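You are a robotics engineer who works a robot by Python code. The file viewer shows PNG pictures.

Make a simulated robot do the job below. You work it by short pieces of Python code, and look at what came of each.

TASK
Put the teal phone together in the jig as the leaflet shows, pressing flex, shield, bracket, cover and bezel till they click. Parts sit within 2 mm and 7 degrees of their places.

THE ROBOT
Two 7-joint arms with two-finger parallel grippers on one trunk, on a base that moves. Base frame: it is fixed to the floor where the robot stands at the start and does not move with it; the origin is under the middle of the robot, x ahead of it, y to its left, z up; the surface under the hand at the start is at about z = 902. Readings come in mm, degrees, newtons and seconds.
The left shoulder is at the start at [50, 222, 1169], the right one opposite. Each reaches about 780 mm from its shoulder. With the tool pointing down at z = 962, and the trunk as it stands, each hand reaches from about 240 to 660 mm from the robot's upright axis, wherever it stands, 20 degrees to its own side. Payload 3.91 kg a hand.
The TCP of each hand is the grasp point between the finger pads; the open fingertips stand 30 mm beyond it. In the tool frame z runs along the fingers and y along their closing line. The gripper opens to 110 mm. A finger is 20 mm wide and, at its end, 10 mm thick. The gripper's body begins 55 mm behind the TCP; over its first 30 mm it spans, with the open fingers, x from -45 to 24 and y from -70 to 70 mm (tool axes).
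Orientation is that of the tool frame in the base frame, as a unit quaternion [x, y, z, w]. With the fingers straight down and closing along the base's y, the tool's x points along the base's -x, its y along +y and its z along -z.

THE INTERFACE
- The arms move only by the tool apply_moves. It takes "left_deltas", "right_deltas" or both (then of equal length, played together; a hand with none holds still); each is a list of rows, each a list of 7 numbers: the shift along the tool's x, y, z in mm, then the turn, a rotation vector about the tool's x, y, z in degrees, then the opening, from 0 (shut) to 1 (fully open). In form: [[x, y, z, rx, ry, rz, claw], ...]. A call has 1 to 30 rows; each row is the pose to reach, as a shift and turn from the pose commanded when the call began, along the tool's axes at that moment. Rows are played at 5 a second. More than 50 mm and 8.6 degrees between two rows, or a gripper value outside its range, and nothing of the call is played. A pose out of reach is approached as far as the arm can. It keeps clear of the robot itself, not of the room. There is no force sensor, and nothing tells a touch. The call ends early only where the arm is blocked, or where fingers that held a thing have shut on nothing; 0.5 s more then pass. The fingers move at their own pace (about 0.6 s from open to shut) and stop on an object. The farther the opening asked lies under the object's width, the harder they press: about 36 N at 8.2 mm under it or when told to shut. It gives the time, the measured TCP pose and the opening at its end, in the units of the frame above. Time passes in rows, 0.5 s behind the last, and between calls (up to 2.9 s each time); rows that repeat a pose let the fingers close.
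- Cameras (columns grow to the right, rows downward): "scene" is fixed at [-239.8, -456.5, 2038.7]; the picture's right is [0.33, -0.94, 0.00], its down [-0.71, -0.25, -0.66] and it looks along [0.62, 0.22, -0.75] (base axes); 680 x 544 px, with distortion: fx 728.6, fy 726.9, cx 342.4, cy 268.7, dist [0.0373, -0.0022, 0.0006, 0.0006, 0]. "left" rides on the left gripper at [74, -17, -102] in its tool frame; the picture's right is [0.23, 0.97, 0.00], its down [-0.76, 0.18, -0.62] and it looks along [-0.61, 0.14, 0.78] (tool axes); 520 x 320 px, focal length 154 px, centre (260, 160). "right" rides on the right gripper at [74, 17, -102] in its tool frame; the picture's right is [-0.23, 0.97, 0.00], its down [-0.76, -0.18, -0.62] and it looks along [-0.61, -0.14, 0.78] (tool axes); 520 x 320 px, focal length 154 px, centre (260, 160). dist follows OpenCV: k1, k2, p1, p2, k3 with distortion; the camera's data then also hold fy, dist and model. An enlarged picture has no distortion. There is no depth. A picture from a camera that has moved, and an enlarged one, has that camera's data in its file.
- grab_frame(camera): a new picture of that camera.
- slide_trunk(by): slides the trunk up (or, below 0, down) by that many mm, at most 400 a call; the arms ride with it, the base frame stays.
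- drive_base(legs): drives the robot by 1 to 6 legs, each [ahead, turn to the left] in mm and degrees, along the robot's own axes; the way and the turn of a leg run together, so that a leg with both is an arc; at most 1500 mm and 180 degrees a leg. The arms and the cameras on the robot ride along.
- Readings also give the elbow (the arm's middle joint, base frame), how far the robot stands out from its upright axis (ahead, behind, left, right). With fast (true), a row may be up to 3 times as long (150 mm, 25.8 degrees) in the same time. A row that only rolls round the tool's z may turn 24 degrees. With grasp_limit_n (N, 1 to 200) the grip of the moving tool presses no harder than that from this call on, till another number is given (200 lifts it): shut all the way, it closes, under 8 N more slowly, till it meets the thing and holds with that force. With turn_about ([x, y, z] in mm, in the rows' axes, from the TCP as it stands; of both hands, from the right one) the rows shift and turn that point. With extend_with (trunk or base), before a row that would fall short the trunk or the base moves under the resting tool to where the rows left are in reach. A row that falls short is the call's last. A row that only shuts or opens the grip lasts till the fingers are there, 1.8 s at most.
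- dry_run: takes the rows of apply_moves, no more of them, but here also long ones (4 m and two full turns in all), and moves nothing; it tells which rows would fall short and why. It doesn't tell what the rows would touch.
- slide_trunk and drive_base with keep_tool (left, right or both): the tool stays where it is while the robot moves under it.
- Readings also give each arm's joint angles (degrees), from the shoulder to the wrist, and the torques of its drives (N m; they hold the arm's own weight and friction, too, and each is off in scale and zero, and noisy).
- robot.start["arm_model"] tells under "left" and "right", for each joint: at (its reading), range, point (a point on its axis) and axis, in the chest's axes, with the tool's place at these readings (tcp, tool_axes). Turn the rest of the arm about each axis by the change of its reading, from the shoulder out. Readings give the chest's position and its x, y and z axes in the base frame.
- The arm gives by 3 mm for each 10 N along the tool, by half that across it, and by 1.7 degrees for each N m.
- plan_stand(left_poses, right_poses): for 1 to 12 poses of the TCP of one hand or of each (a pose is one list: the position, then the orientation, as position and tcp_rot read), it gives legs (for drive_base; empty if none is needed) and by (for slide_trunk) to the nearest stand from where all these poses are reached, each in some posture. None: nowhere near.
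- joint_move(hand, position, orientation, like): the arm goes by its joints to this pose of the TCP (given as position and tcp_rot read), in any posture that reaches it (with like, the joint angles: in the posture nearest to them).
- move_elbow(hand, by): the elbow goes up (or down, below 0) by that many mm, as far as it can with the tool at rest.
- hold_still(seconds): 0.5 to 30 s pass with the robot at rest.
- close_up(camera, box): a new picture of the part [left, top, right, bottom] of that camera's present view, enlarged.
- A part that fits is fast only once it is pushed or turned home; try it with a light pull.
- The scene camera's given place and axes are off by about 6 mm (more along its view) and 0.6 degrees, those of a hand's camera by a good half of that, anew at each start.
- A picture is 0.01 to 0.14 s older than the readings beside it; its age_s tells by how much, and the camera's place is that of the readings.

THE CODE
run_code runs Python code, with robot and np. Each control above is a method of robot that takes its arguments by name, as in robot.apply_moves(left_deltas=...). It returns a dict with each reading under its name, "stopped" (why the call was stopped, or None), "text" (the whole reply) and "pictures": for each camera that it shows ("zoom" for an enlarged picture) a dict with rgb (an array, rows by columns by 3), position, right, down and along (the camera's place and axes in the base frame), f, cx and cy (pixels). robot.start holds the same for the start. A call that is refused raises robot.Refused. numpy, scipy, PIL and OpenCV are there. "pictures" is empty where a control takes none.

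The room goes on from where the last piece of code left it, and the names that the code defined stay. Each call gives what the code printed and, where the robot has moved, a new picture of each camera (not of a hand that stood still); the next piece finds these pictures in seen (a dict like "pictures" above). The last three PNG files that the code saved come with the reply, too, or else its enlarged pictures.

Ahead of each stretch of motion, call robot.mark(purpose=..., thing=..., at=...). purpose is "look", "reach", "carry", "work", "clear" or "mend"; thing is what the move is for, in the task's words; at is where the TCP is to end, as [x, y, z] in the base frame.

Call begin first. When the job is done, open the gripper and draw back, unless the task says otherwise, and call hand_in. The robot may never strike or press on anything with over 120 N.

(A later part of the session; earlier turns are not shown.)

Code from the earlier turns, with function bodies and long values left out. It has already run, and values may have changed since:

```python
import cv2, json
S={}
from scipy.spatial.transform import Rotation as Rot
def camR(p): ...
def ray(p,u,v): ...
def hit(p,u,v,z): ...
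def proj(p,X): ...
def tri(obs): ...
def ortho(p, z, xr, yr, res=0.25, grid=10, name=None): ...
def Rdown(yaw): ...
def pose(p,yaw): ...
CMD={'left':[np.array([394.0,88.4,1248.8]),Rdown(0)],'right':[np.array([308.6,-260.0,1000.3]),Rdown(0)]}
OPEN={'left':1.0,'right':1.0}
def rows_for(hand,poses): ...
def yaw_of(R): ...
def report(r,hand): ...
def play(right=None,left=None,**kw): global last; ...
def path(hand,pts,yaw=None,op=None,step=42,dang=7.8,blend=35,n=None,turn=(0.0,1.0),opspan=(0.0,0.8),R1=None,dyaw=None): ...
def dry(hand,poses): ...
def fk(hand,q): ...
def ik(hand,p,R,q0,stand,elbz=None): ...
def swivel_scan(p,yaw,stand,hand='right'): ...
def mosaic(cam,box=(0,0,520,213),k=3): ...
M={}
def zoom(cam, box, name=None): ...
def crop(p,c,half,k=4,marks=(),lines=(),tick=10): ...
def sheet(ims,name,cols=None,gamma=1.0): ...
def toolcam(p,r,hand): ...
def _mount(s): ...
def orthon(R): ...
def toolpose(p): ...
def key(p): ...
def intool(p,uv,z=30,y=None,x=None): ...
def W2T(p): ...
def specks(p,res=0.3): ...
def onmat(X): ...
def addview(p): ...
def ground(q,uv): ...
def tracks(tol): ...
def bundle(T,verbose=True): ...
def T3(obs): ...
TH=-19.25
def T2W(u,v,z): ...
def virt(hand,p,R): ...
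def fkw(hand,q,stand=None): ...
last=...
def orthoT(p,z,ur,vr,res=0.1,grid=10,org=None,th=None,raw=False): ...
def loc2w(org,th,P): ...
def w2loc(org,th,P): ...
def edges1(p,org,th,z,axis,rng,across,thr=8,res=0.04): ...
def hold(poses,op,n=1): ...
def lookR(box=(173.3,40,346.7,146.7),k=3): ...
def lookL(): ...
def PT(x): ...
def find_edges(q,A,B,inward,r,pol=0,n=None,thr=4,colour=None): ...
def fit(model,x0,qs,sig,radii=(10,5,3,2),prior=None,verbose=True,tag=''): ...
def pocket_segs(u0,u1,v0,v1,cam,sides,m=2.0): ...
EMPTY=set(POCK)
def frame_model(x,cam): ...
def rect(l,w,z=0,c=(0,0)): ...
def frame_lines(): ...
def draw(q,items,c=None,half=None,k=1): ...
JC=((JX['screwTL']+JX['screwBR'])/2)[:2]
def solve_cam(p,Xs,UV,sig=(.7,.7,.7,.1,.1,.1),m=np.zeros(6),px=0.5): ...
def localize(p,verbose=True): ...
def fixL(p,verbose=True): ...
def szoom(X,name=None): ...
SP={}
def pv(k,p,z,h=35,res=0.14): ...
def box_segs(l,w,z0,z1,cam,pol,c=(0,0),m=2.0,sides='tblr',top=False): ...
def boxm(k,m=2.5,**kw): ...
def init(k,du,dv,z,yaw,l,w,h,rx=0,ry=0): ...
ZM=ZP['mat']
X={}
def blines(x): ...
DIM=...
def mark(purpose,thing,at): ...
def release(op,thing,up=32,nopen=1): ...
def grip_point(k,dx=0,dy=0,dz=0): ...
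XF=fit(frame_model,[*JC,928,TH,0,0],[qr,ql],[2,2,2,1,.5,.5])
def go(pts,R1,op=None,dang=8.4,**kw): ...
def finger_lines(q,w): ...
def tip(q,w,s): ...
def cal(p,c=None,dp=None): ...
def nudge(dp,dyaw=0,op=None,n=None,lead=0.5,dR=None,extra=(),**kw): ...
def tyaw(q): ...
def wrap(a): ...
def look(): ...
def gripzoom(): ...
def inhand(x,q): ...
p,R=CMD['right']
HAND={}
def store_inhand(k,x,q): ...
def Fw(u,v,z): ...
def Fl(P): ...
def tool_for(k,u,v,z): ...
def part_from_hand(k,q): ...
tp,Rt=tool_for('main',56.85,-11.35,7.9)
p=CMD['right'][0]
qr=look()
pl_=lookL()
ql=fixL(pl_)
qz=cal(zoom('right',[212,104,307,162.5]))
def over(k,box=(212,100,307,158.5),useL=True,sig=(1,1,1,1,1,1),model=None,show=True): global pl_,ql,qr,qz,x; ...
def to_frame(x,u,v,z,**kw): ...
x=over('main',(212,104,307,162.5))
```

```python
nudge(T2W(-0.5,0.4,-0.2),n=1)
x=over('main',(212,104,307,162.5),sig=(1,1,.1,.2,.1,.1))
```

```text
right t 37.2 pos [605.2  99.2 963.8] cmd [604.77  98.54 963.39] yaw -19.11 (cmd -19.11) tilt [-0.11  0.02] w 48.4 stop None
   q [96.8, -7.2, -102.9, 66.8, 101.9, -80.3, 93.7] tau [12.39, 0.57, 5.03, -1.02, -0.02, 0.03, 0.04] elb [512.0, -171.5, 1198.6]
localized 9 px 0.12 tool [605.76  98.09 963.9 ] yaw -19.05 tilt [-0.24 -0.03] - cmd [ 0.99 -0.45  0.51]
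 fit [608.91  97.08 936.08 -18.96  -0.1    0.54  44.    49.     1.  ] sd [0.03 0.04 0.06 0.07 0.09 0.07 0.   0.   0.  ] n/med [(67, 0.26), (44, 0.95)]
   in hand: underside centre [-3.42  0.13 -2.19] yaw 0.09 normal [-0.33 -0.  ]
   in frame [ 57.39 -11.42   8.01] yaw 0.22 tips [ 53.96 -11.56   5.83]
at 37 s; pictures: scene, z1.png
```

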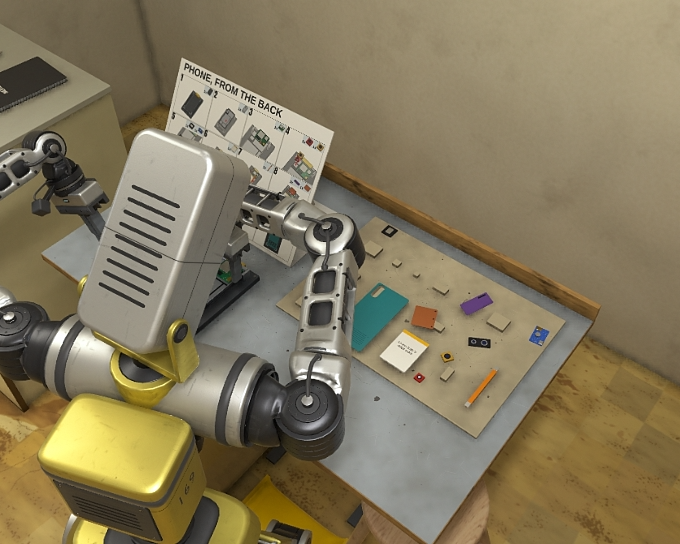

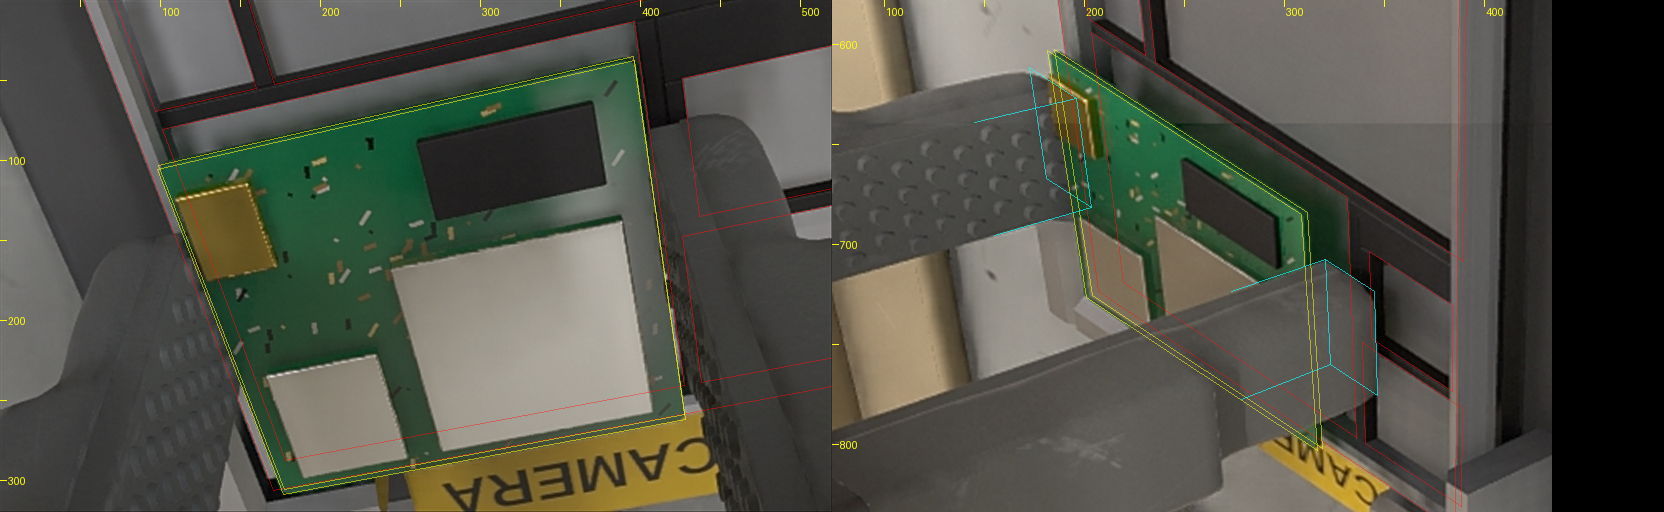

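```python
def release(op,thing,up=30,pre=None,nopen=2):
    p,R=CMD['right']; rows=[]
    if pre is not None: p=p+pre; rows=[(p,R,OPEN['right'])]
    mark('clear',thing,p+[0,0,up])
    return play(right=rows+[(p,R,op/110)]*nopen+[(p+[0,0,up*f],R,op/110) for f in (0.12,0.5,1.0)])
SEAT={'main':(56.5,-11,0),'gold':(69,26,0),'red':(49,26,0),'batt':(-9,6.5,0),'spk':(-65.5,22,0),'blue':(-65.5,-15,0),'flex':(-7.5,-30.5,2.5),'shield':(56.5,-11,4.2),'purple':(-65.5,0,4.2),'cover':(0,0,5.4),'bezel':(59,26,6.2)}
def seated(k,model=None,r=(10,6,4,3,2),half=48):
    global qr,ql,qz,pl_
    qr=look(); pl_=lookL(); M['l%d'%len(M)]=pl_; ql=fixL(pl_,False); c=Fw(*SEAT[k])
    u,v=(proj(qr,c)-[qr['cx'],qr['cy']])/3+[260,160]; v=max(v,half*0.6154)
    qz=cal(zoom('right',[u-half,v-half*0.6154,u+half,v+half*0.6154]))
    x=fit(model or boxm(k,1.5,top=True),[*c,XF[3],0,0,*DIM[k]],[qz,ql],[1,1,1.5,2,2,2,0,0,0],r)
    print('   in frame',Fl(x[:3]),'seat',SEAT[k],'yaw %.2f'%wrap(x[3]-XF[3]),'tilt',x[4:6])
    it=[(x,[rect(x[6],x[7],x[8])],(255,255,0,110))]
    sheet([draw(qz,it,k=1.6),draw(ql,it,x[:3],(180,128),2)],'z1.png',gamma=0.8)
    return x
release(55,'main board',pre=T2W(-0.35,0.05,0))
x=seated('main')
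```

```text
right t 39.1 pos [605.   97.8 994.5] cmd [604.45  98.7  993.39] yaw -19.11 (cmd -19.11) tilt [-0.11  0.02] w 55.8 stop None
   q [99.4, -6.6, -100.3, 67.4, 103.2, -83.3, 93.8] tau [12.41, 0.78, 5.22, -1.34, 0.0, -0.05, -0.03] elb [505.8, -171.7, 1212.1]
localized 12 px 0.14 tool [604.47  97.34 993.7 ] yaw -19.04 tilt [-0.2  -0.04] - cmd [ 0.01 -1.36  0.32]
 fit [608.15  97.71 929.05 -19.89   1.7    0.54  44.    49.     1.  ] sd [0.04 0.03 0.05 0.08 0.11 0.15 0.   0.   0.  ] n/med [(66, 0.11), (51, 0.22)]
   in frame [ 56.47 -11.06   0.99] seat (56.5, -11, 0) yaw -0.71 tilt [1.7  0.54]
at 39 s; pictures: scene, right, z1.png
```

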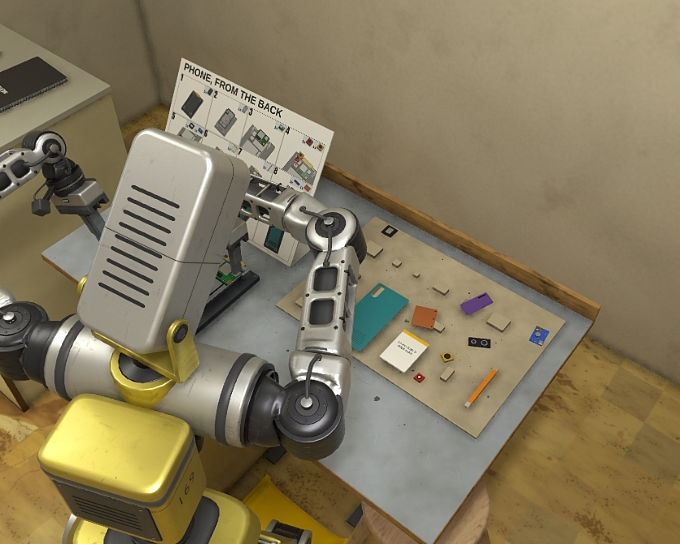

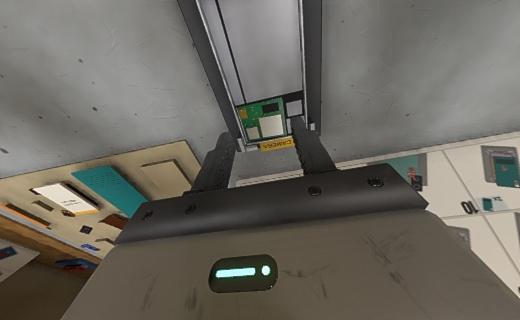

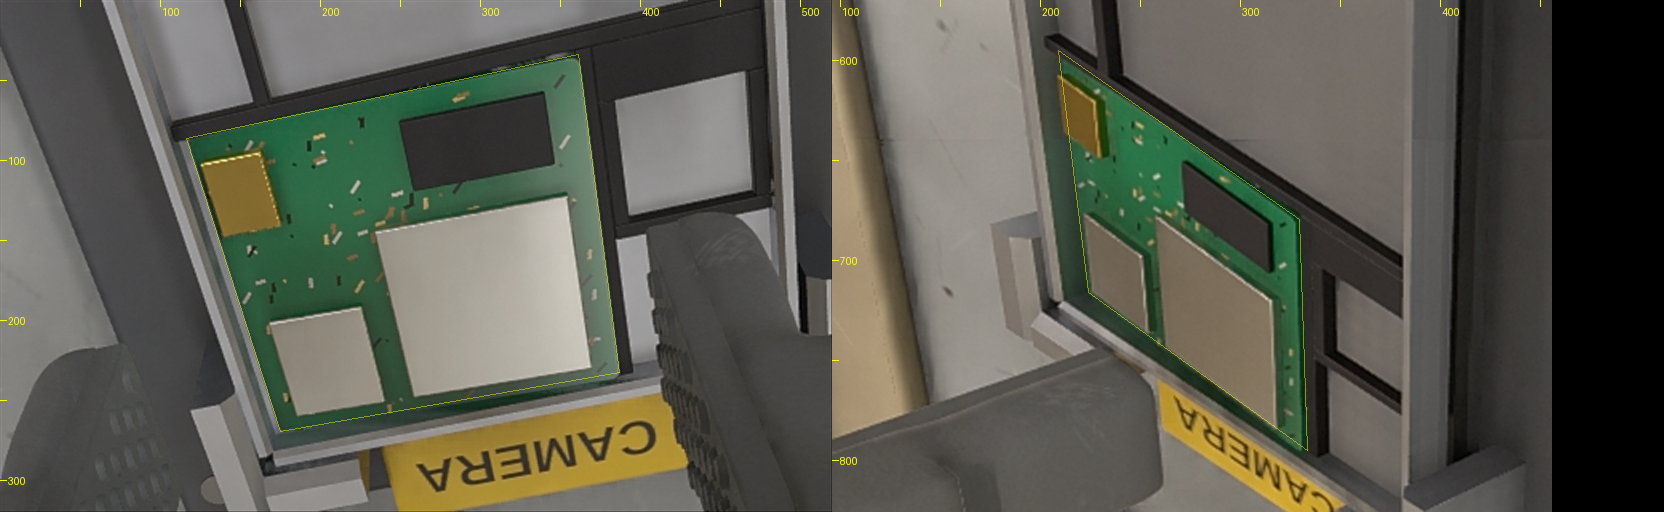

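```python
def tops_model(TOPS): return lambda x,cam: sum([box_segs(t[2],t[3],t[4],t[4],cam,t[5],c=t[:2],m=1.2,top=True) for t in TOPS],[])
def fit_top(xp,t,qs,r=(8,5,3,2)):
    x=fit(lambda x,cam: box_segs(x[8],x[9],x[10],x[10],cam,t[5],c=x[6:8],m=1.2,top=True),[*xp[:6],*t[:5]],qs,[0]*6+[2]*5,r,verbose=False); print(x[6:]); return (*x[6:],t[5])
xm=np.r_[X['main'][:2],915.1,X['main'][3],0,0]
sheet([orthoT(p,917.5,(-26,26),(-28,28),0.1,10,xm,xm[3]) for p in (SP['main'],M['r3'],M['r8'])]+[orthoT(q,928.1+2.5,(30.5,82.5),(-39,17),0.1,10,XF,XF[3],raw=True) for q in (qz,ql,cal(szoom(Fw(56,-11,0))))],'o1.png',3)
```

```text
at 39 s; pictures: o1.png
```

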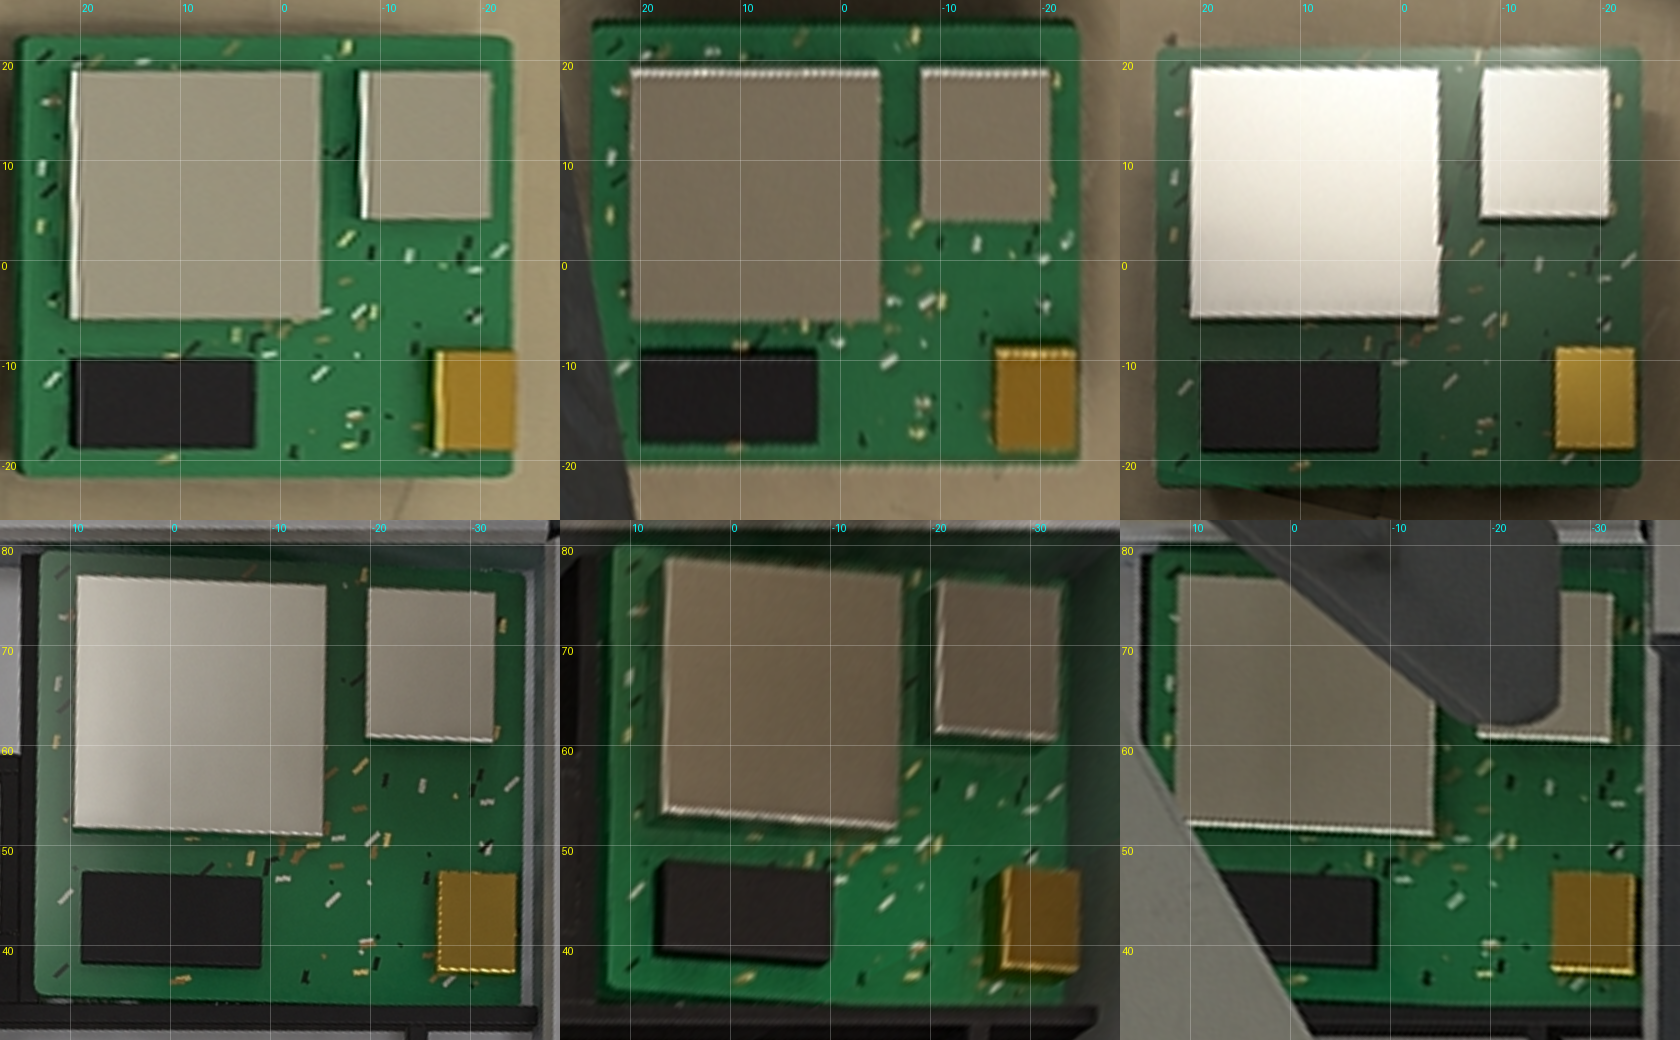

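```python
EMPTY.discard('main')
XF0=XF.copy()
XF=fit(frame_model,XF,[qr,ql],[1,1,.3,1,.2,.2]); print('frame in jig',w2loc(JC,TH,XF[:3]),'before',w2loc(JC,TH,XF0[:3]))
qs=[cal(SP['main']),cal(M['r3']),cal(M['r8'])]
TOPS={'main':[fit_top(xm,t,qs) for t in ((6.5,8.5,25,25,2.4,(0.7,-0.3,0.3)),(11.5,-14.5,15,13,2.4,(0.7,-0.3,0.3)),(-14,-19.5,10,8,2.5,(0.8,0,-0.3)))]}
x=fit(tops_model(TOPS['main']),x,[qz,ql],[1,1,1.5,2,2,2,0,0,0]); print(Fl(x[:3]),wrap(x[3]-XF[3]))
R,t=PT(x); print([Fl(R@c+t) for c in rect(44,49)[:4]])
```

```text
fit [558.49 126.   928.11 -19.43  -0.14  -0.05] sd [0.02 0.03 0.03 0.03 0.06 0.03] n/med [(103, 0.1), (178, 0.24)]
frame in jig [  0.19  -0.28 928.11] before [ -0.08   0.38 928.09]
[ 6.63  8.59 24.87 24.9   2.6 ]
[ 11.6  -14.43  14.84  12.88   2.6 ]
[-13.83 -19.42  10.12   7.83   2.47]
 fit [607.98  97.57 929.31 -19.96   2.66  -0.15  44.    49.     1.  ] sd [0.03 0.03 0.04 0.1  0.11 0.13 0.   0.   0.  ] n/med [(82, 0.19), (82, 0.28)]
[ 56.13 -10.35   1.13] -0.534036531110786
[array([78.35, 13.91,  2.36]), array([ 77.9 , -35.02,  -0.03]), array([ 33.9 , -34.61,  -0.11]), array([34.35, 14.33,  2.28])]
at 39 s; pictures: none, as the robot has not moved
```

```python
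def tipcmd(u,v,z,off=None):
    return Fw(u,v,z)+[0,0,30]-(np.array([0.5,-0.5,0.4]) if off is None else off)
R=CMD['right'][1]; o=10/110
mark('mend','main board',tipcmd(58,-8,2.0))
play(right=[(tipcmd(55,-9,27),R,35/110),(tipcmd(57,-7,17),R,15/110),(tipcmd(58,-6,10),R,o),(tipcmd(58,-6,6),R,o),(tipcmd(58,-6,3.9),R,o),(tipcmd(58.2,-7.3,3.3),R,o),(tipcmd(58.3,-8.3,1.9),R,o)])
qr=look(); pl_=lookL(); ql=fixL(pl_); print('tips',Fl(qr['tp']+qr['Rt']@[0,0,30]))
qz=cal(zoom('right',[212,100,307,158.5]))
it=[(np.r_[Fw(56.5,-11,0),XF[3],0,0],[rect(44,49,1)],(255,255,0,110))]
sheet([draw(qz,it,k=1.6),draw(ql,it,x[:3],(180,128),2)],'z1.png',gamma=0.8)
```

```text
right t 41.0 pos [610.7 100.7 962.3] cmd [610.21  99.28 959.68] yaw -19.11 (cmd -19.11) tilt [ 0.11 -0.02] w 28.2 stop None
   q [96.6, -7.9, -103.6, 64.9, 102.1, -79.7, 92.5] tau [10.65, 1.87, 3.33, -0.46, -0.17, -0.2, 0.06] elb [508.9, -169.0, 1197.9]
localized 8 px 0.38 tool [611.46  99.17 961.06] yaw -19.13 tilt [0.13 0.  ] - cmd [ 1.25 -0.12  1.38]
left cam shift [-0.25 -0.19 -0.3 ] px [[-1.0, 1.5], [-0.1, 1.1], [0.6, 1.2], [-0.7, 1.5], [-0.2, 1.2], [0.3, 0.8], [-0.2, 1.1]]
tips [58.94 -7.67  2.88]
at 42 s; pictures: scene, right, z1.png
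```

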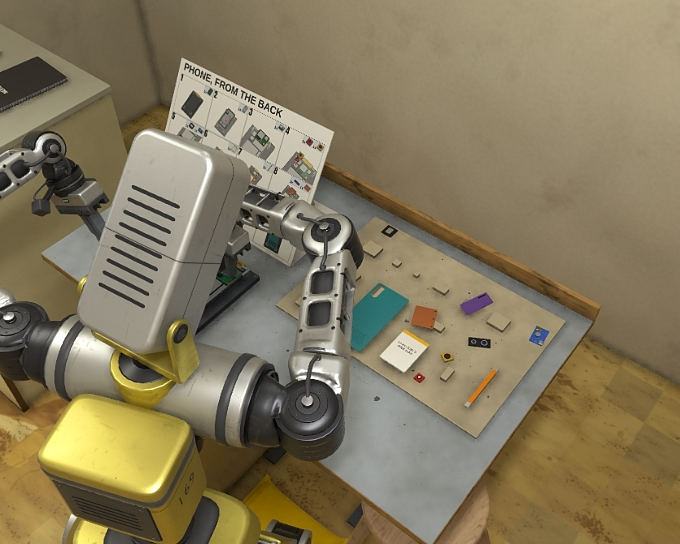

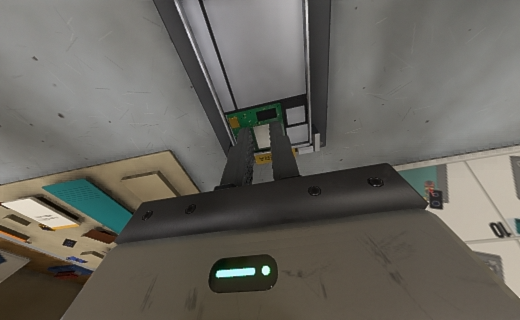

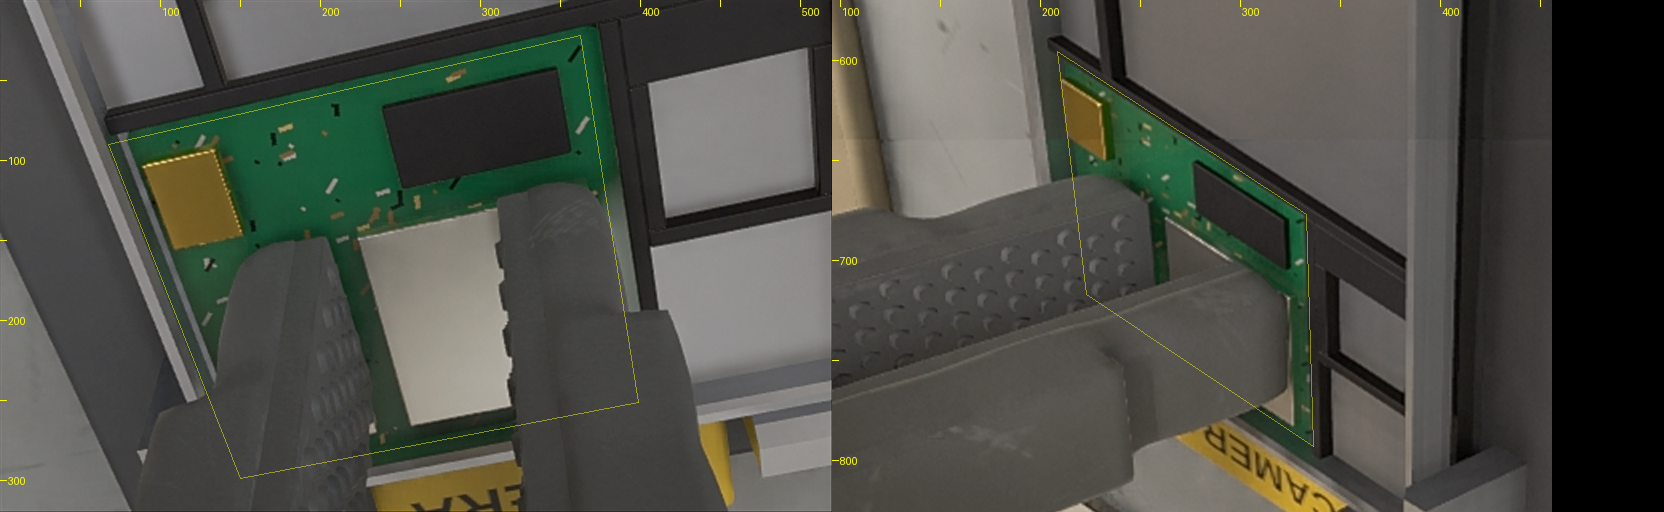

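```python
def lift(thing,up=30,op=None):
    p,R=CMD['right']; mark('clear',thing,p+[0,0,up]); o=OPEN['right']; o1=o if op is None else op/110
    return play(right=[(p+[0,0,up*0.15],R,o),(p+[0,0,up*0.55],R,o),(p+[0,0,up],R,o1)])
def refit_frame(qs):
    global XF
    XF=fit(frame_model,XF,qs,[1,1,.2,1,.1,.1],(6,4,3,2),tag='frame'); print('   frame in jig',w2loc(JC,TH,XF[:3]))
lift('main board',30,26)
x=seated('main',tops_model(TOPS['main'])); refit_frame([qr,ql]); print(Fl(x[:3]))
```

```text
right t 43.1 pos [610.5  99.4 989.2] cmd [610.21  99.28 989.68] yaw -19.23 (cmd -19.11) tilt [ 0.23 -0.04] w 26.3 stop None
   q [99.0, -7.3, -101.3, 65.4, 103.3, -82.6, 92.5] tau [12.23, 0.78, 5.06, -1.24, 0.02, -0.03, -0.01] elb [509.3, -170.8, 1211.5]
localized 11 px 0.09 tool [611.6   98.64 988.45] yaw -19.15 tilt [ 0.17 -0.03] - cmd [ 1.39 -0.65 -1.23]
 fit [608.18  97.67 928.04 -19.38  -0.35  -0.12  44.    49.     1.  ] sd [0.03 0.04 0.05 0.1  0.12 0.14 0.   0.   0.  ] n/med [(70, 0.22), (82, 0.26)]
   in frame [ 56.28 -10.19  -0.14] seat (56.5, -11, 0) yaw 0.05 tilt [-0.35 -0.12]
frame fit [558.46 126.4  928.15 -19.32  -0.14  -0.05] sd [0.02 0.03 0.03 0.04 0.06 0.03] n/med [(98, 0.12), (177, 0.26)]
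   frame in jig [  0.02   0.09 928.15]
[ 56.43 -10.67  -0.19]
at 43 s; pictures: scene, right, z1.png
```

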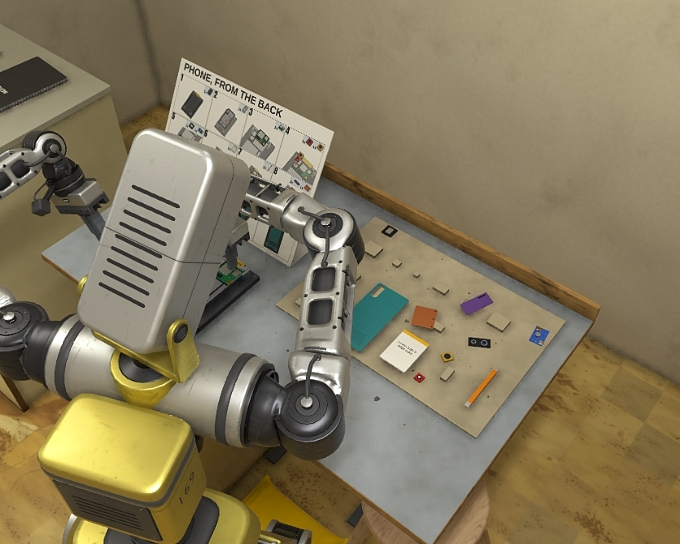

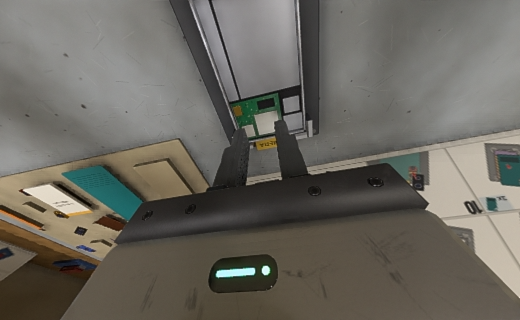

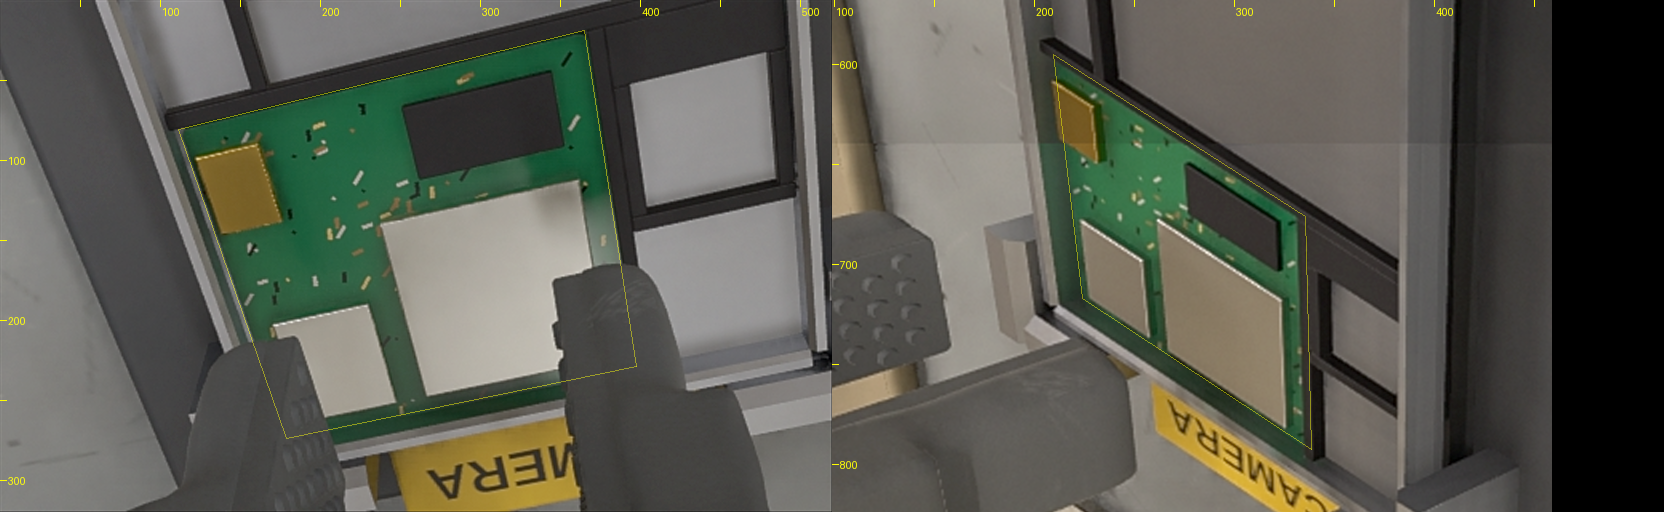

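```python
MR=0.25; MU=(556,880); MV=(-298,168)
def hp(im):
    g=np.log(im.astype(np.float32).mean(2)+5); return cv2.GaussianBlur(g,(0,0),1.3)-cv2.GaussianBlur(g,(0,0),5)
def matmask(im):
    f=cv2.GaussianBlur(im,(0,0),1.5).astype(np.float32)+1; r,g,b=f[...,0],f[...,1],f[...,2]
    return (r>55)&(g/r>0.80)&(g/r<0.98)&(b/r>0.5)&(b/r<0.86)
MATREF=[]
for u in (610,720,830):
    for v in (-240,-125,-10,105):
        p=szoom(T2W(u,v,ZM)); im=orthoT(p,ZM,MU,MV,MR,0); MATREF.append((hp(im),matmask(im),(u,v)))
for k in ('a','frame'): im=orthoT(S[k],ZM,MU,MV,MR,0); MATREF.append((hp(im),matmask(im),None))
PATCH=[]; taken=np.zeros(MATREF[0][0].shape,np.uint8)
for h,m,_ in MATREF:
    ok=cv2.erode(m.astype(np.uint8),np.ones((57,57),np.uint8))&(1-taken)
    c=cv2.goodFeaturesToTrack(np.clip(h,-0.05,0.05),80,0.03,28,mask=ok,blockSize=25)
    for j,i in ([] if c is None else c[:,0].astype(int)):
        if 40<i<h.shape[0]-40 and 40<j<h.shape[1]-40: PATCH.append((i,j,h[i-20:i+21,j-20:j+21].copy())); cv2.circle(taken,(int(j),int(i)),28,1,-1)
print(len(PATCH))
def localize_mat(p,verbose=True):
    for rad,tol in ((14,None),(4,None)):
        q=cal(p); im=orthoT(p,ZM,MU,MV,MR,0); h=hp(im); m=cv2.erode(matmask(im).astype(np.uint8),np.ones((45,45),np.uint8)); Xs=[];UV=[];SH=[]
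        for i,j,t in PATCH:
            if not m[i,j]: continue
            mm=cv2.matchTemplate(h[i-20-rad:i+21+rad,j-20-rad:j+21+rad],t,cv2.TM_CCOEFF_NORMED); a,b=np.unravel_index(mm.argmax(),mm.shape)
            if mm.max()<0.7 or not(0<a<2*rad and 0<b<2*rad): continue
            da=a-rad+0.5*(mm[a-1,b]-mm[a+1,b])/(mm[a-1,b]-2*mm[a,b]+mm[a+1,b]); db=b-rad+0.5*(mm[a,b-1]-mm[a,b+1])/(mm[a,b-1]-2*mm[a,b]+mm[a,b+1])
            Xs.append(T2W(MU[1]-i*MR,MV[1]-j*MR,ZM)); UV.append(proj(q,T2W(MU[1]-(i+da)*MR,MV[1]-(j+db)*MR,ZM))); SH.append((da,db))
        if len(Xs)<4: print('few patches',len(Xs)); return localize(p)
        SH=np.array(SH); keep=np.linalg.norm(SH-np.median(SH,0),axis=1)<(6 if rad>4 else 2)
        e=solve_cam(p,np.array(Xs)[keep],np.array(UV)[keep],px=0.3)
    q=cal(p)
    if verbose: print('on mat',keep.sum(),'px',np.median(e).round(2),'tool',q['tp'],'yaw %.2f'%tyaw(q),'tilt',np.degrees(q['Rt'][:2,2]),'- cmd',q['tp']-CMD['right'][0])
    return q
def lookM():
    p=mosaic('right',(0,0,519.9,213),3); M['r%d'%len(M)]=p; return localize_mat(p)
localize_mat(M['r8'])
def hover_over(k,g,R,op,thing,via,h=12,**kw):
    global qr,G
    G=(g,R); mark('reach',thing,g)
    go(via+[g+[0,0,h+45],g+[0,0,h]-OFF],R,op=op,turn=(0,0.9),blend=45,**kw)
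    return check_grasp(k)
def check_grasp(k):
    global qr,qz
    qr=lookM(); g,R=G; e=qr['tp']-g; dR=R*Rot.from_matrix(qr['Rt']).inv(); print('   off grasp',e,'in tool',qr['Rt'].T@e,'rot',dR.as_rotvec(degrees=True))
    qz=cal(zoom('right',[205,88,315,155.7]))
    sheet([draw(qz,[(X[k],blines(X[k]),(255,255,0,130))],k=2)],'z1.png',gamma=0.8)
    return -e,dR.as_rotvec(degrees=True)[2]
OFF=np.array([0.8,-0.3,0])
X['red'][2]=ZM; X['red'][6:]=DIM['red']
d,dy=hover_over('red',grip_point('red',0,-3,1.9)+[0,0,30],Rdown(X['red'][3]+90),26,'red camera',[T2W(530,130,1005)])
```

```text
349
on mat 40 px 0.15 tool [ 753.12 -270.35  958.54] yaw 112.63 tilt [ 0.15 -0.03] - cmd [ 142.91 -369.63  -31.14]
right t 46.4 pos [ 506.2 -336.3  952.2] cmd [ 507.05 -337.31  951.07] yaw 65.50 (cmd 65.60) tilt [0.1  0.06] w 26.3 stop None
   q [99.8, 82.7, -106.3, 126.4, 87.0, -83.9, -19.5] tau [5.81, -1.8, 5.01, 0.17, -0.07, 0.03, 0.07] elb [295.4, -530.0, 1176.0]
on mat 61 px 0.16 tool [ 505.54 -337.42  951.61] yaw 65.65 tilt [0.09 0.04] - cmd [-1.51 -0.12  0.54]
   off grasp [-2.31  0.18 12.54] in tool [  0.77   2.17 -12.55] rot [-0.04  0.09 -0.05]
at 46 s; pictures: scene, right, z1.png
```

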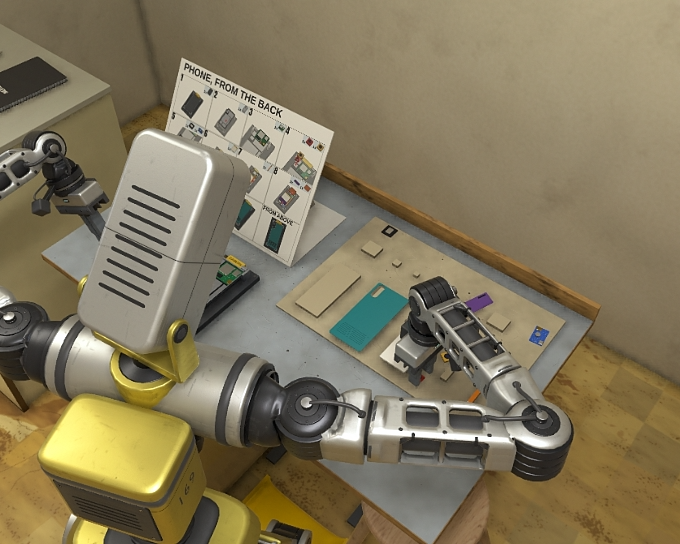

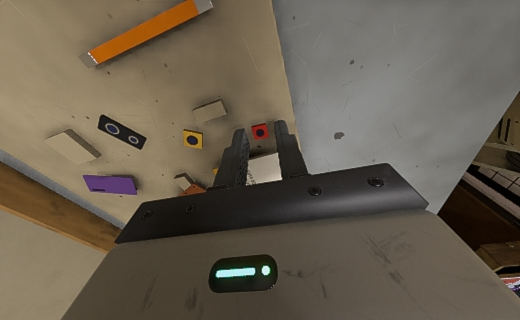

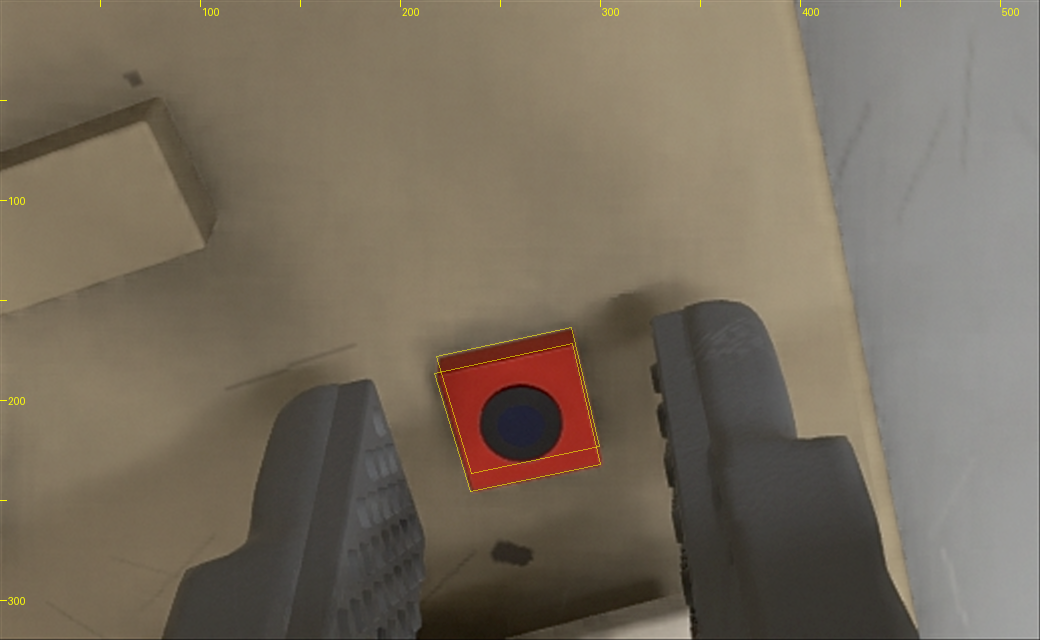

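```python
KEEP={'redhover':qr}
nudge(d,dy); d,dy=check_grasp('red')
```

```text
right t 47.5 pos [ 508.7 -338.   938.5] cmd [ 509.36 -337.49  938.53] yaw 65.50 (cmd 65.54) tilt [0.1  0.06] w 26.3 stop None
   q [97.9, 81.9, -107.2, 125.3, 85.4, -81.7, -19.7] tau [5.66, -0.66, 4.94, 0.71, -0.06, 0.0, 0.0] elb [294.2, -527.3, 1169.4]
on mat 48 px 0.13 tool [ 509.96 -337.87  938.34] yaw 65.63 tilt [ 0.12 -0.03] - cmd [ 0.6  -0.38 -0.19]
   off grasp [ 2.11 -0.26 -0.73] in tool [-0.63 -2.03  0.73] rot [ 0.03  0.12 -0.04]
at 48 s; pictures: scene, right, z1.png
```

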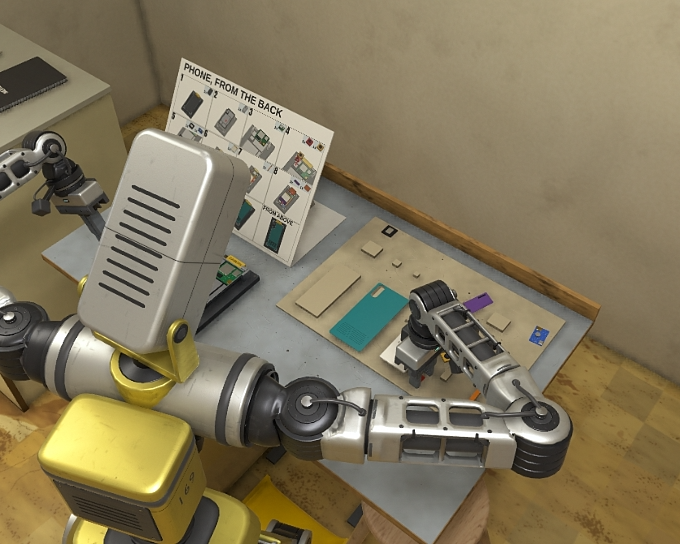

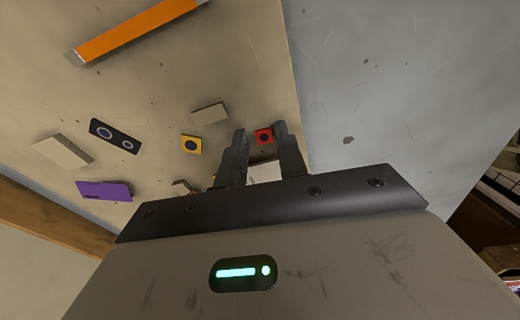

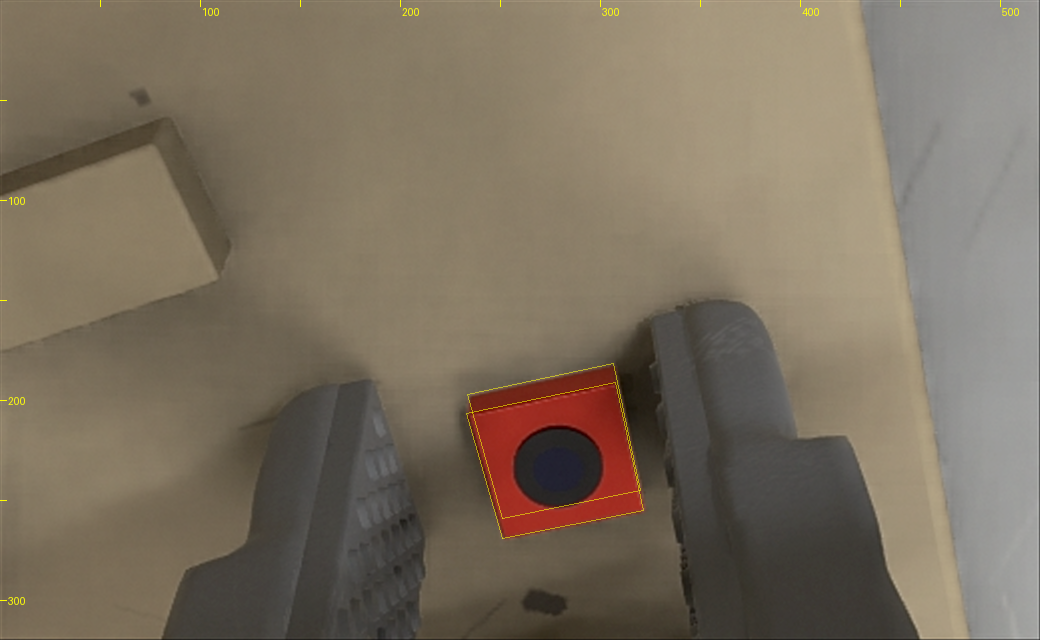

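```python
def close_on(k,force=12,pre=None,model=None,sig=(2,2,.15,3,.3,.3),box=(205,88,315,155.7),shift=None):
    global qr,qz,x
    p,R=CMD['right']
    if shift is not None: p=p+np.array(shift)
    play(right=([(p,R,pre/110)] if pre else [])+[(p,R,0)]*2,grasp_limit_n=force)
    qr=lookM(); qz=cal(zoom('right',box))
    c=qr['Rt'].T@(X[k][:3]-qr['tp']); c[1]=0; yw=X[k][3]+((tyaw(qr)-X[k][3]+45)%90-45)
    x=fit(model or boxm(k,1.5),[*(qr['tp']+qr['Rt']@c),yw,*X[k][4:6],*DIM[k]],[qz],[*sig,0,0,0],(8,5,3,2)); inhand(x,qz); store_inhand(k,x,qz)
    sheet([draw(qz,[(x,blines(x),(255,255,0,130))],k=2)],'z1.png',gamma=0.8)
close_on('red')
```

```text
right t 48.9 pos [ 508.6 -338.   938.4] cmd [ 509.36 -337.49  938.53] yaw 65.50 (cmd 65.54) tilt [0.1  0.06] w 14.3 stop None
   q [97.9, 81.9, -107.2, 125.3, 85.4, -81.7, -19.7] tau [5.96, -1.2, 4.99, 0.51, 0.0, -0.02, 0.02] elb [294.2, -527.3, 1169.4]
on mat 50 px 0.18 tool [ 509.46 -337.98  938.2 ] yaw 65.62 tilt [ 0.13 -0.02] - cmd [ 0.1  -0.49 -0.33]
 fit [ 510.61 -335.23  907.14  -24.97   -0.07   -0.01   15.     15.      4.  ] sd [0.1  0.09 0.15 0.7  0.29 0.3  0.   0.   0.  ] n/med [(17, 0.25)]
   in hand: underside centre [-2.96  0.15  1.06] yaw -90.59 normal [-0.11 -0.11]
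at 49 s; pictures: scene, right, z1.png
```

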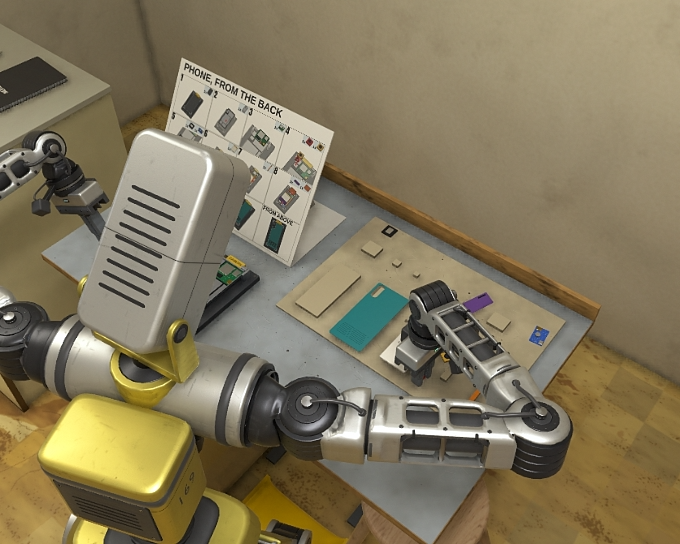

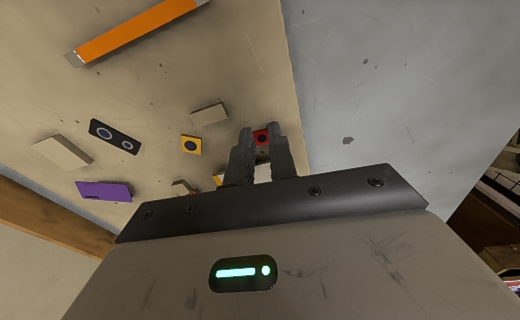

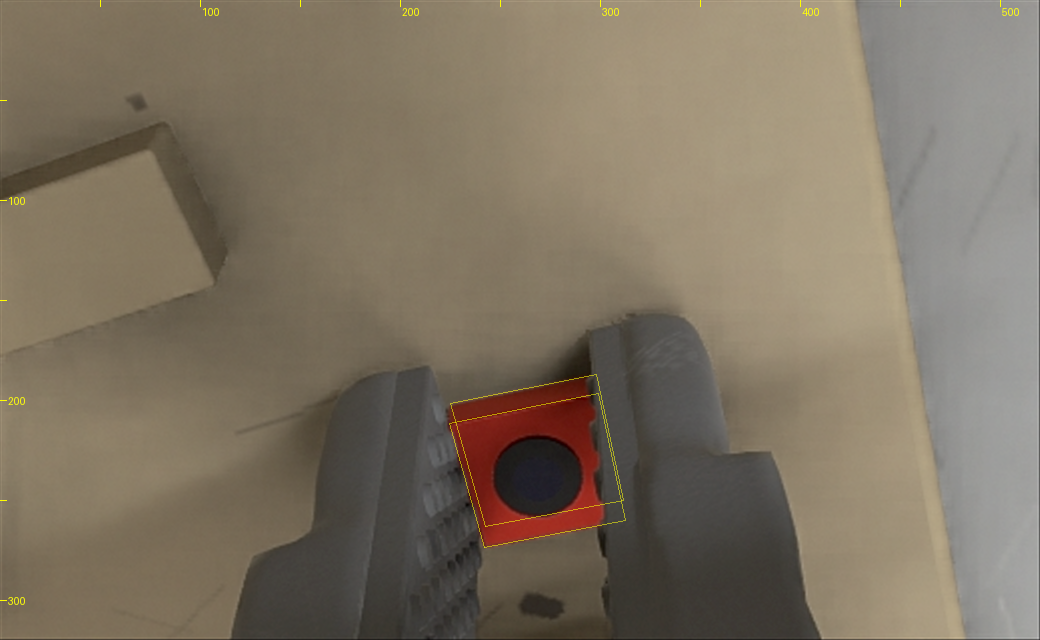

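```python
def snap_hand(k,level=True):
    Rh,th=HAND[k]; th=th.copy(); th[1]=0.05
    HAND[k]=(np.round(Rh) if level else Rh,th)
def nudge(dp,dyaw=0,op=None,n=None,lead=0.8,dR=None,extra=(),**kw):
    p,R=CMD['right']; dp=np.array(dp,float); n=n or int(np.clip(np.ceil(np.linalg.norm(dp)/3.0),2,8)); o=OPEN['right']; o1=o if op is None else op/110
    dR=Rot.from_euler('z',dyaw,degrees=True) if dR is None else dR; out=[]
    for i in range(1,n+1):
        t=i/n; s=np.sin(t*np.pi/2)**1.5; f=np.sin(min(1,t/lead)*np.pi/2)**1.3
        out.append((p+dp*[f,f,s],Rot.from_rotvec(dR.as_rotvec()*f)*R,o+(o1-o)*t))
    for e in extra: out.append((out[-1][0],out[-1][1],e/110))
    return play(right=out,**kw)
def carry(k,thing,u,v,z,via,h=6,up=55,off=(0.3,0,0.4)):
    tp,Rt=tool_for(k,u,v,z); mark('carry',thing,tp); p=CMD['right'][0]; tp=tp-np.array(off)
    go([p+[0,0,up]]+via+[tp+[0,0,h+42],tp+[0,0,h]],Rt,turn=(0.06,0.9),blend=45)
def over(k,box=(205,88,315,155.7),useL=True,sig=(.5,.2,.3,.2,.2,.2),model=None,refit=True):
    global qr,ql,qz,x,pl_
    qr=look(); pl_=lookL(); M['l%d'%len(M)]=pl_; ql=fixL(pl_,False); pz=zoom('right',box); qz=cal(pz)
    if np.linalg.norm(qz['position']-qr['position'])>1e-6: print('!! the arm was still moving'); qr=look(); qz=cal(zoom('right',box))
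    if refit: refit_frame([qr,ql])
    xh=part_from_hand(k,qz); print('   by hand',Fl(xh[:3]),'yaw %.2f'%wrap(xh[3]-XF[3]),'tips',Fl(qz['tp']+qz['Rt']@[0,0,30]))
    x=fit(model or boxm(k,1.5),xh,[qz,ql] if useL else [qz],[*sig,0,0,0],(6,4,3,2)); inhand(x,qz)
    print('   in frame',Fl(x[:3]),'yaw %.2f'%wrap(x[3]-XF[3]))
    it=[(XF,frame_lines(),(255,0,0,110)),(x,blines(x),(255,255,0,130))]
    sheet([draw(qz,it,k=1.6),draw(ql,it+[finger_lines(qz,last['right_gripper_width'])],x[:3],(180,128),2)],'z1.png',gamma=0.8)
    return x
snap_hand('red')
carry('red','red camera',49,26,2.2,[T2W(530,130,1005)],h=6)
x=over('red',sig=(.4,.4,.3,.2,.2,.2))
```

```text
right t 52.6 pos [612.1 132.6 967.4] cmd [612.07 131.92 966.99] yaw 70.62 (cmd 70.68) tilt [-0.07  0.09] w 14.3 stop None
   q [94.5, -15.0, -100.4, 54.7, 100.4, -83.2, 0.4] tau [12.7, 1.22, 4.49, -0.43, -0.06, 0.05, 0.04] elb [501.8, -133.4, 1189.4]
localized 5 px 0.08 tool [611.91 132.95 966.9 ] yaw 70.66 tilt [-0.02 -0.04] - cmd [-0.16  1.03 -0.08]
frame fit [558.41 126.4  928.22 -19.37  -0.1   -0.02] sd [0.02 0.02 0.02 0.02 0.05 0.03] n/med [(156, 0.21), (157, 0.29)]
   frame in jig [ -0.02   0.07 928.22]
   by hand [48.25 26.85  7.65] yaw 0.02 tips [48.3  23.88  8.7 ]
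 fit [612.68 135.58 936.11 -19.34  -0.05   0.    15.    15.     4.  ] sd [0.07 0.06 0.07 0.19 0.2  0.2  0.   0.   0.  ] n/med [(13, 0.25), (11, 0.11)]
   in hand: underside centre [-2.76  0.15  0.8 ] yaw -90.00 normal [-0.  0.]
   in frame [48.15 26.64  7.91] yaw 0.03
at 53 s; pictures: scene, right, z1.png
```

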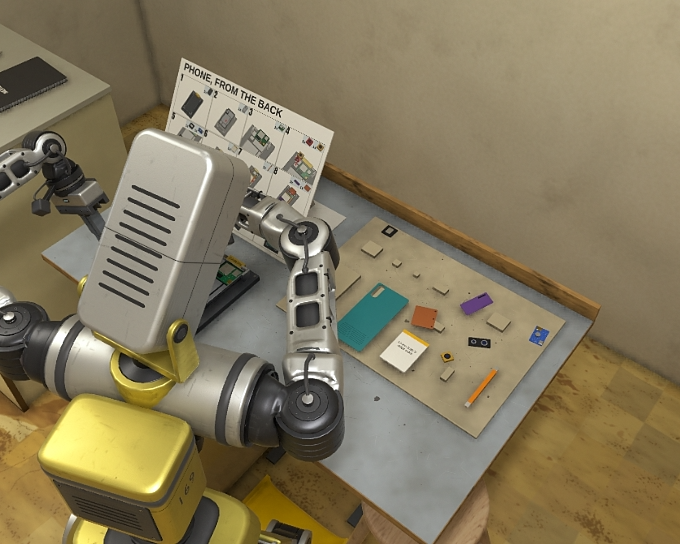

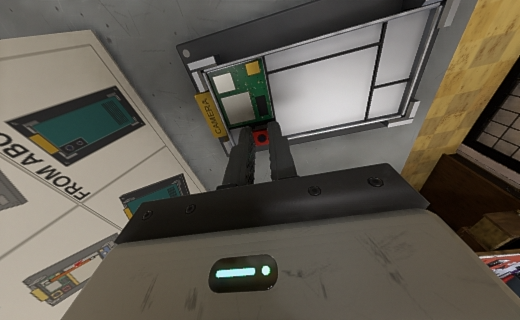

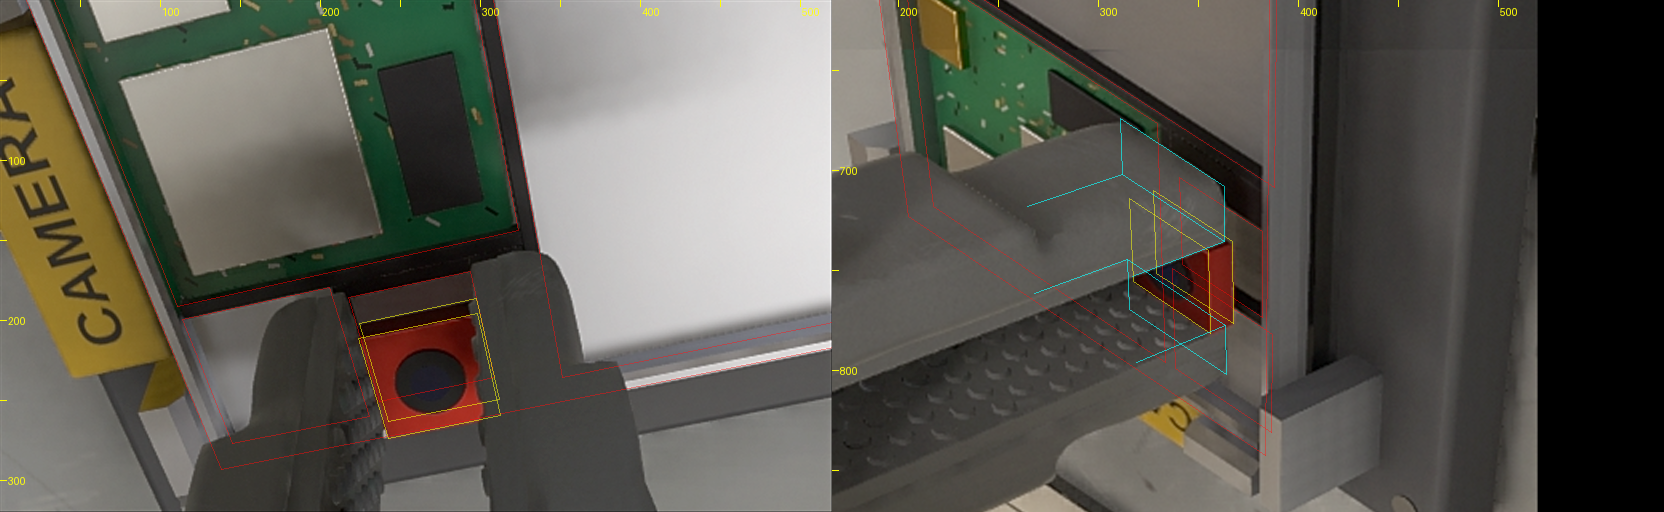

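```python
nudge(T2W(0.55,-0.55,-4.3),n=3)
x=over('red',sig=(.4,.4,.3,.2,.2,.2))
```

```text
right t 53.4 pos [612.7 130.7 962.5] cmd [612.41 131.22 962.69] yaw 70.62 (cmd 70.68) tilt [-0.07  0.09] w 14.3 stop None
   q [94.0, -14.6, -100.6, 55.0, 100.0, -82.8, 0.4] tau [13.07, 0.72, 4.74, -0.69, -0.01, -0.08, 0.0] elb [501.4, -133.7, 1187.0]
localized 3 px 0.21 tool [612.75 131.5  962.74] yaw 70.63 tilt [-0.03  0.01] - cmd [0.34 0.28 0.05]
frame fit [558.46 126.46 928.22 -19.37  -0.12  -0.03] sd [0.02 0.02 0.03 0.03 0.05 0.03] n/med [(146, 0.17), (151, 0.27)]
   frame in jig [  0.01   0.15 928.22]
   by hand [49.47 25.72  3.49] yaw -0.00 tips [49.53 22.76  4.54]
 fit [613.46 134.15 931.97 -19.38   0.03   0.05  15.    15.     4.  ] sd [0.08 0.07 0.08 0.2  0.2  0.2  0.   0.   0.  ] n/med [(11, 0.29), (11, 0.19)]
   in hand: underside centre [-2.74  0.2   0.77] yaw -90.00 normal [ 0.03 -0.03]
   in frame [49.33 25.49  3.77] yaw -0.00
at 53 s; pictures: scene, right, z1.png
```

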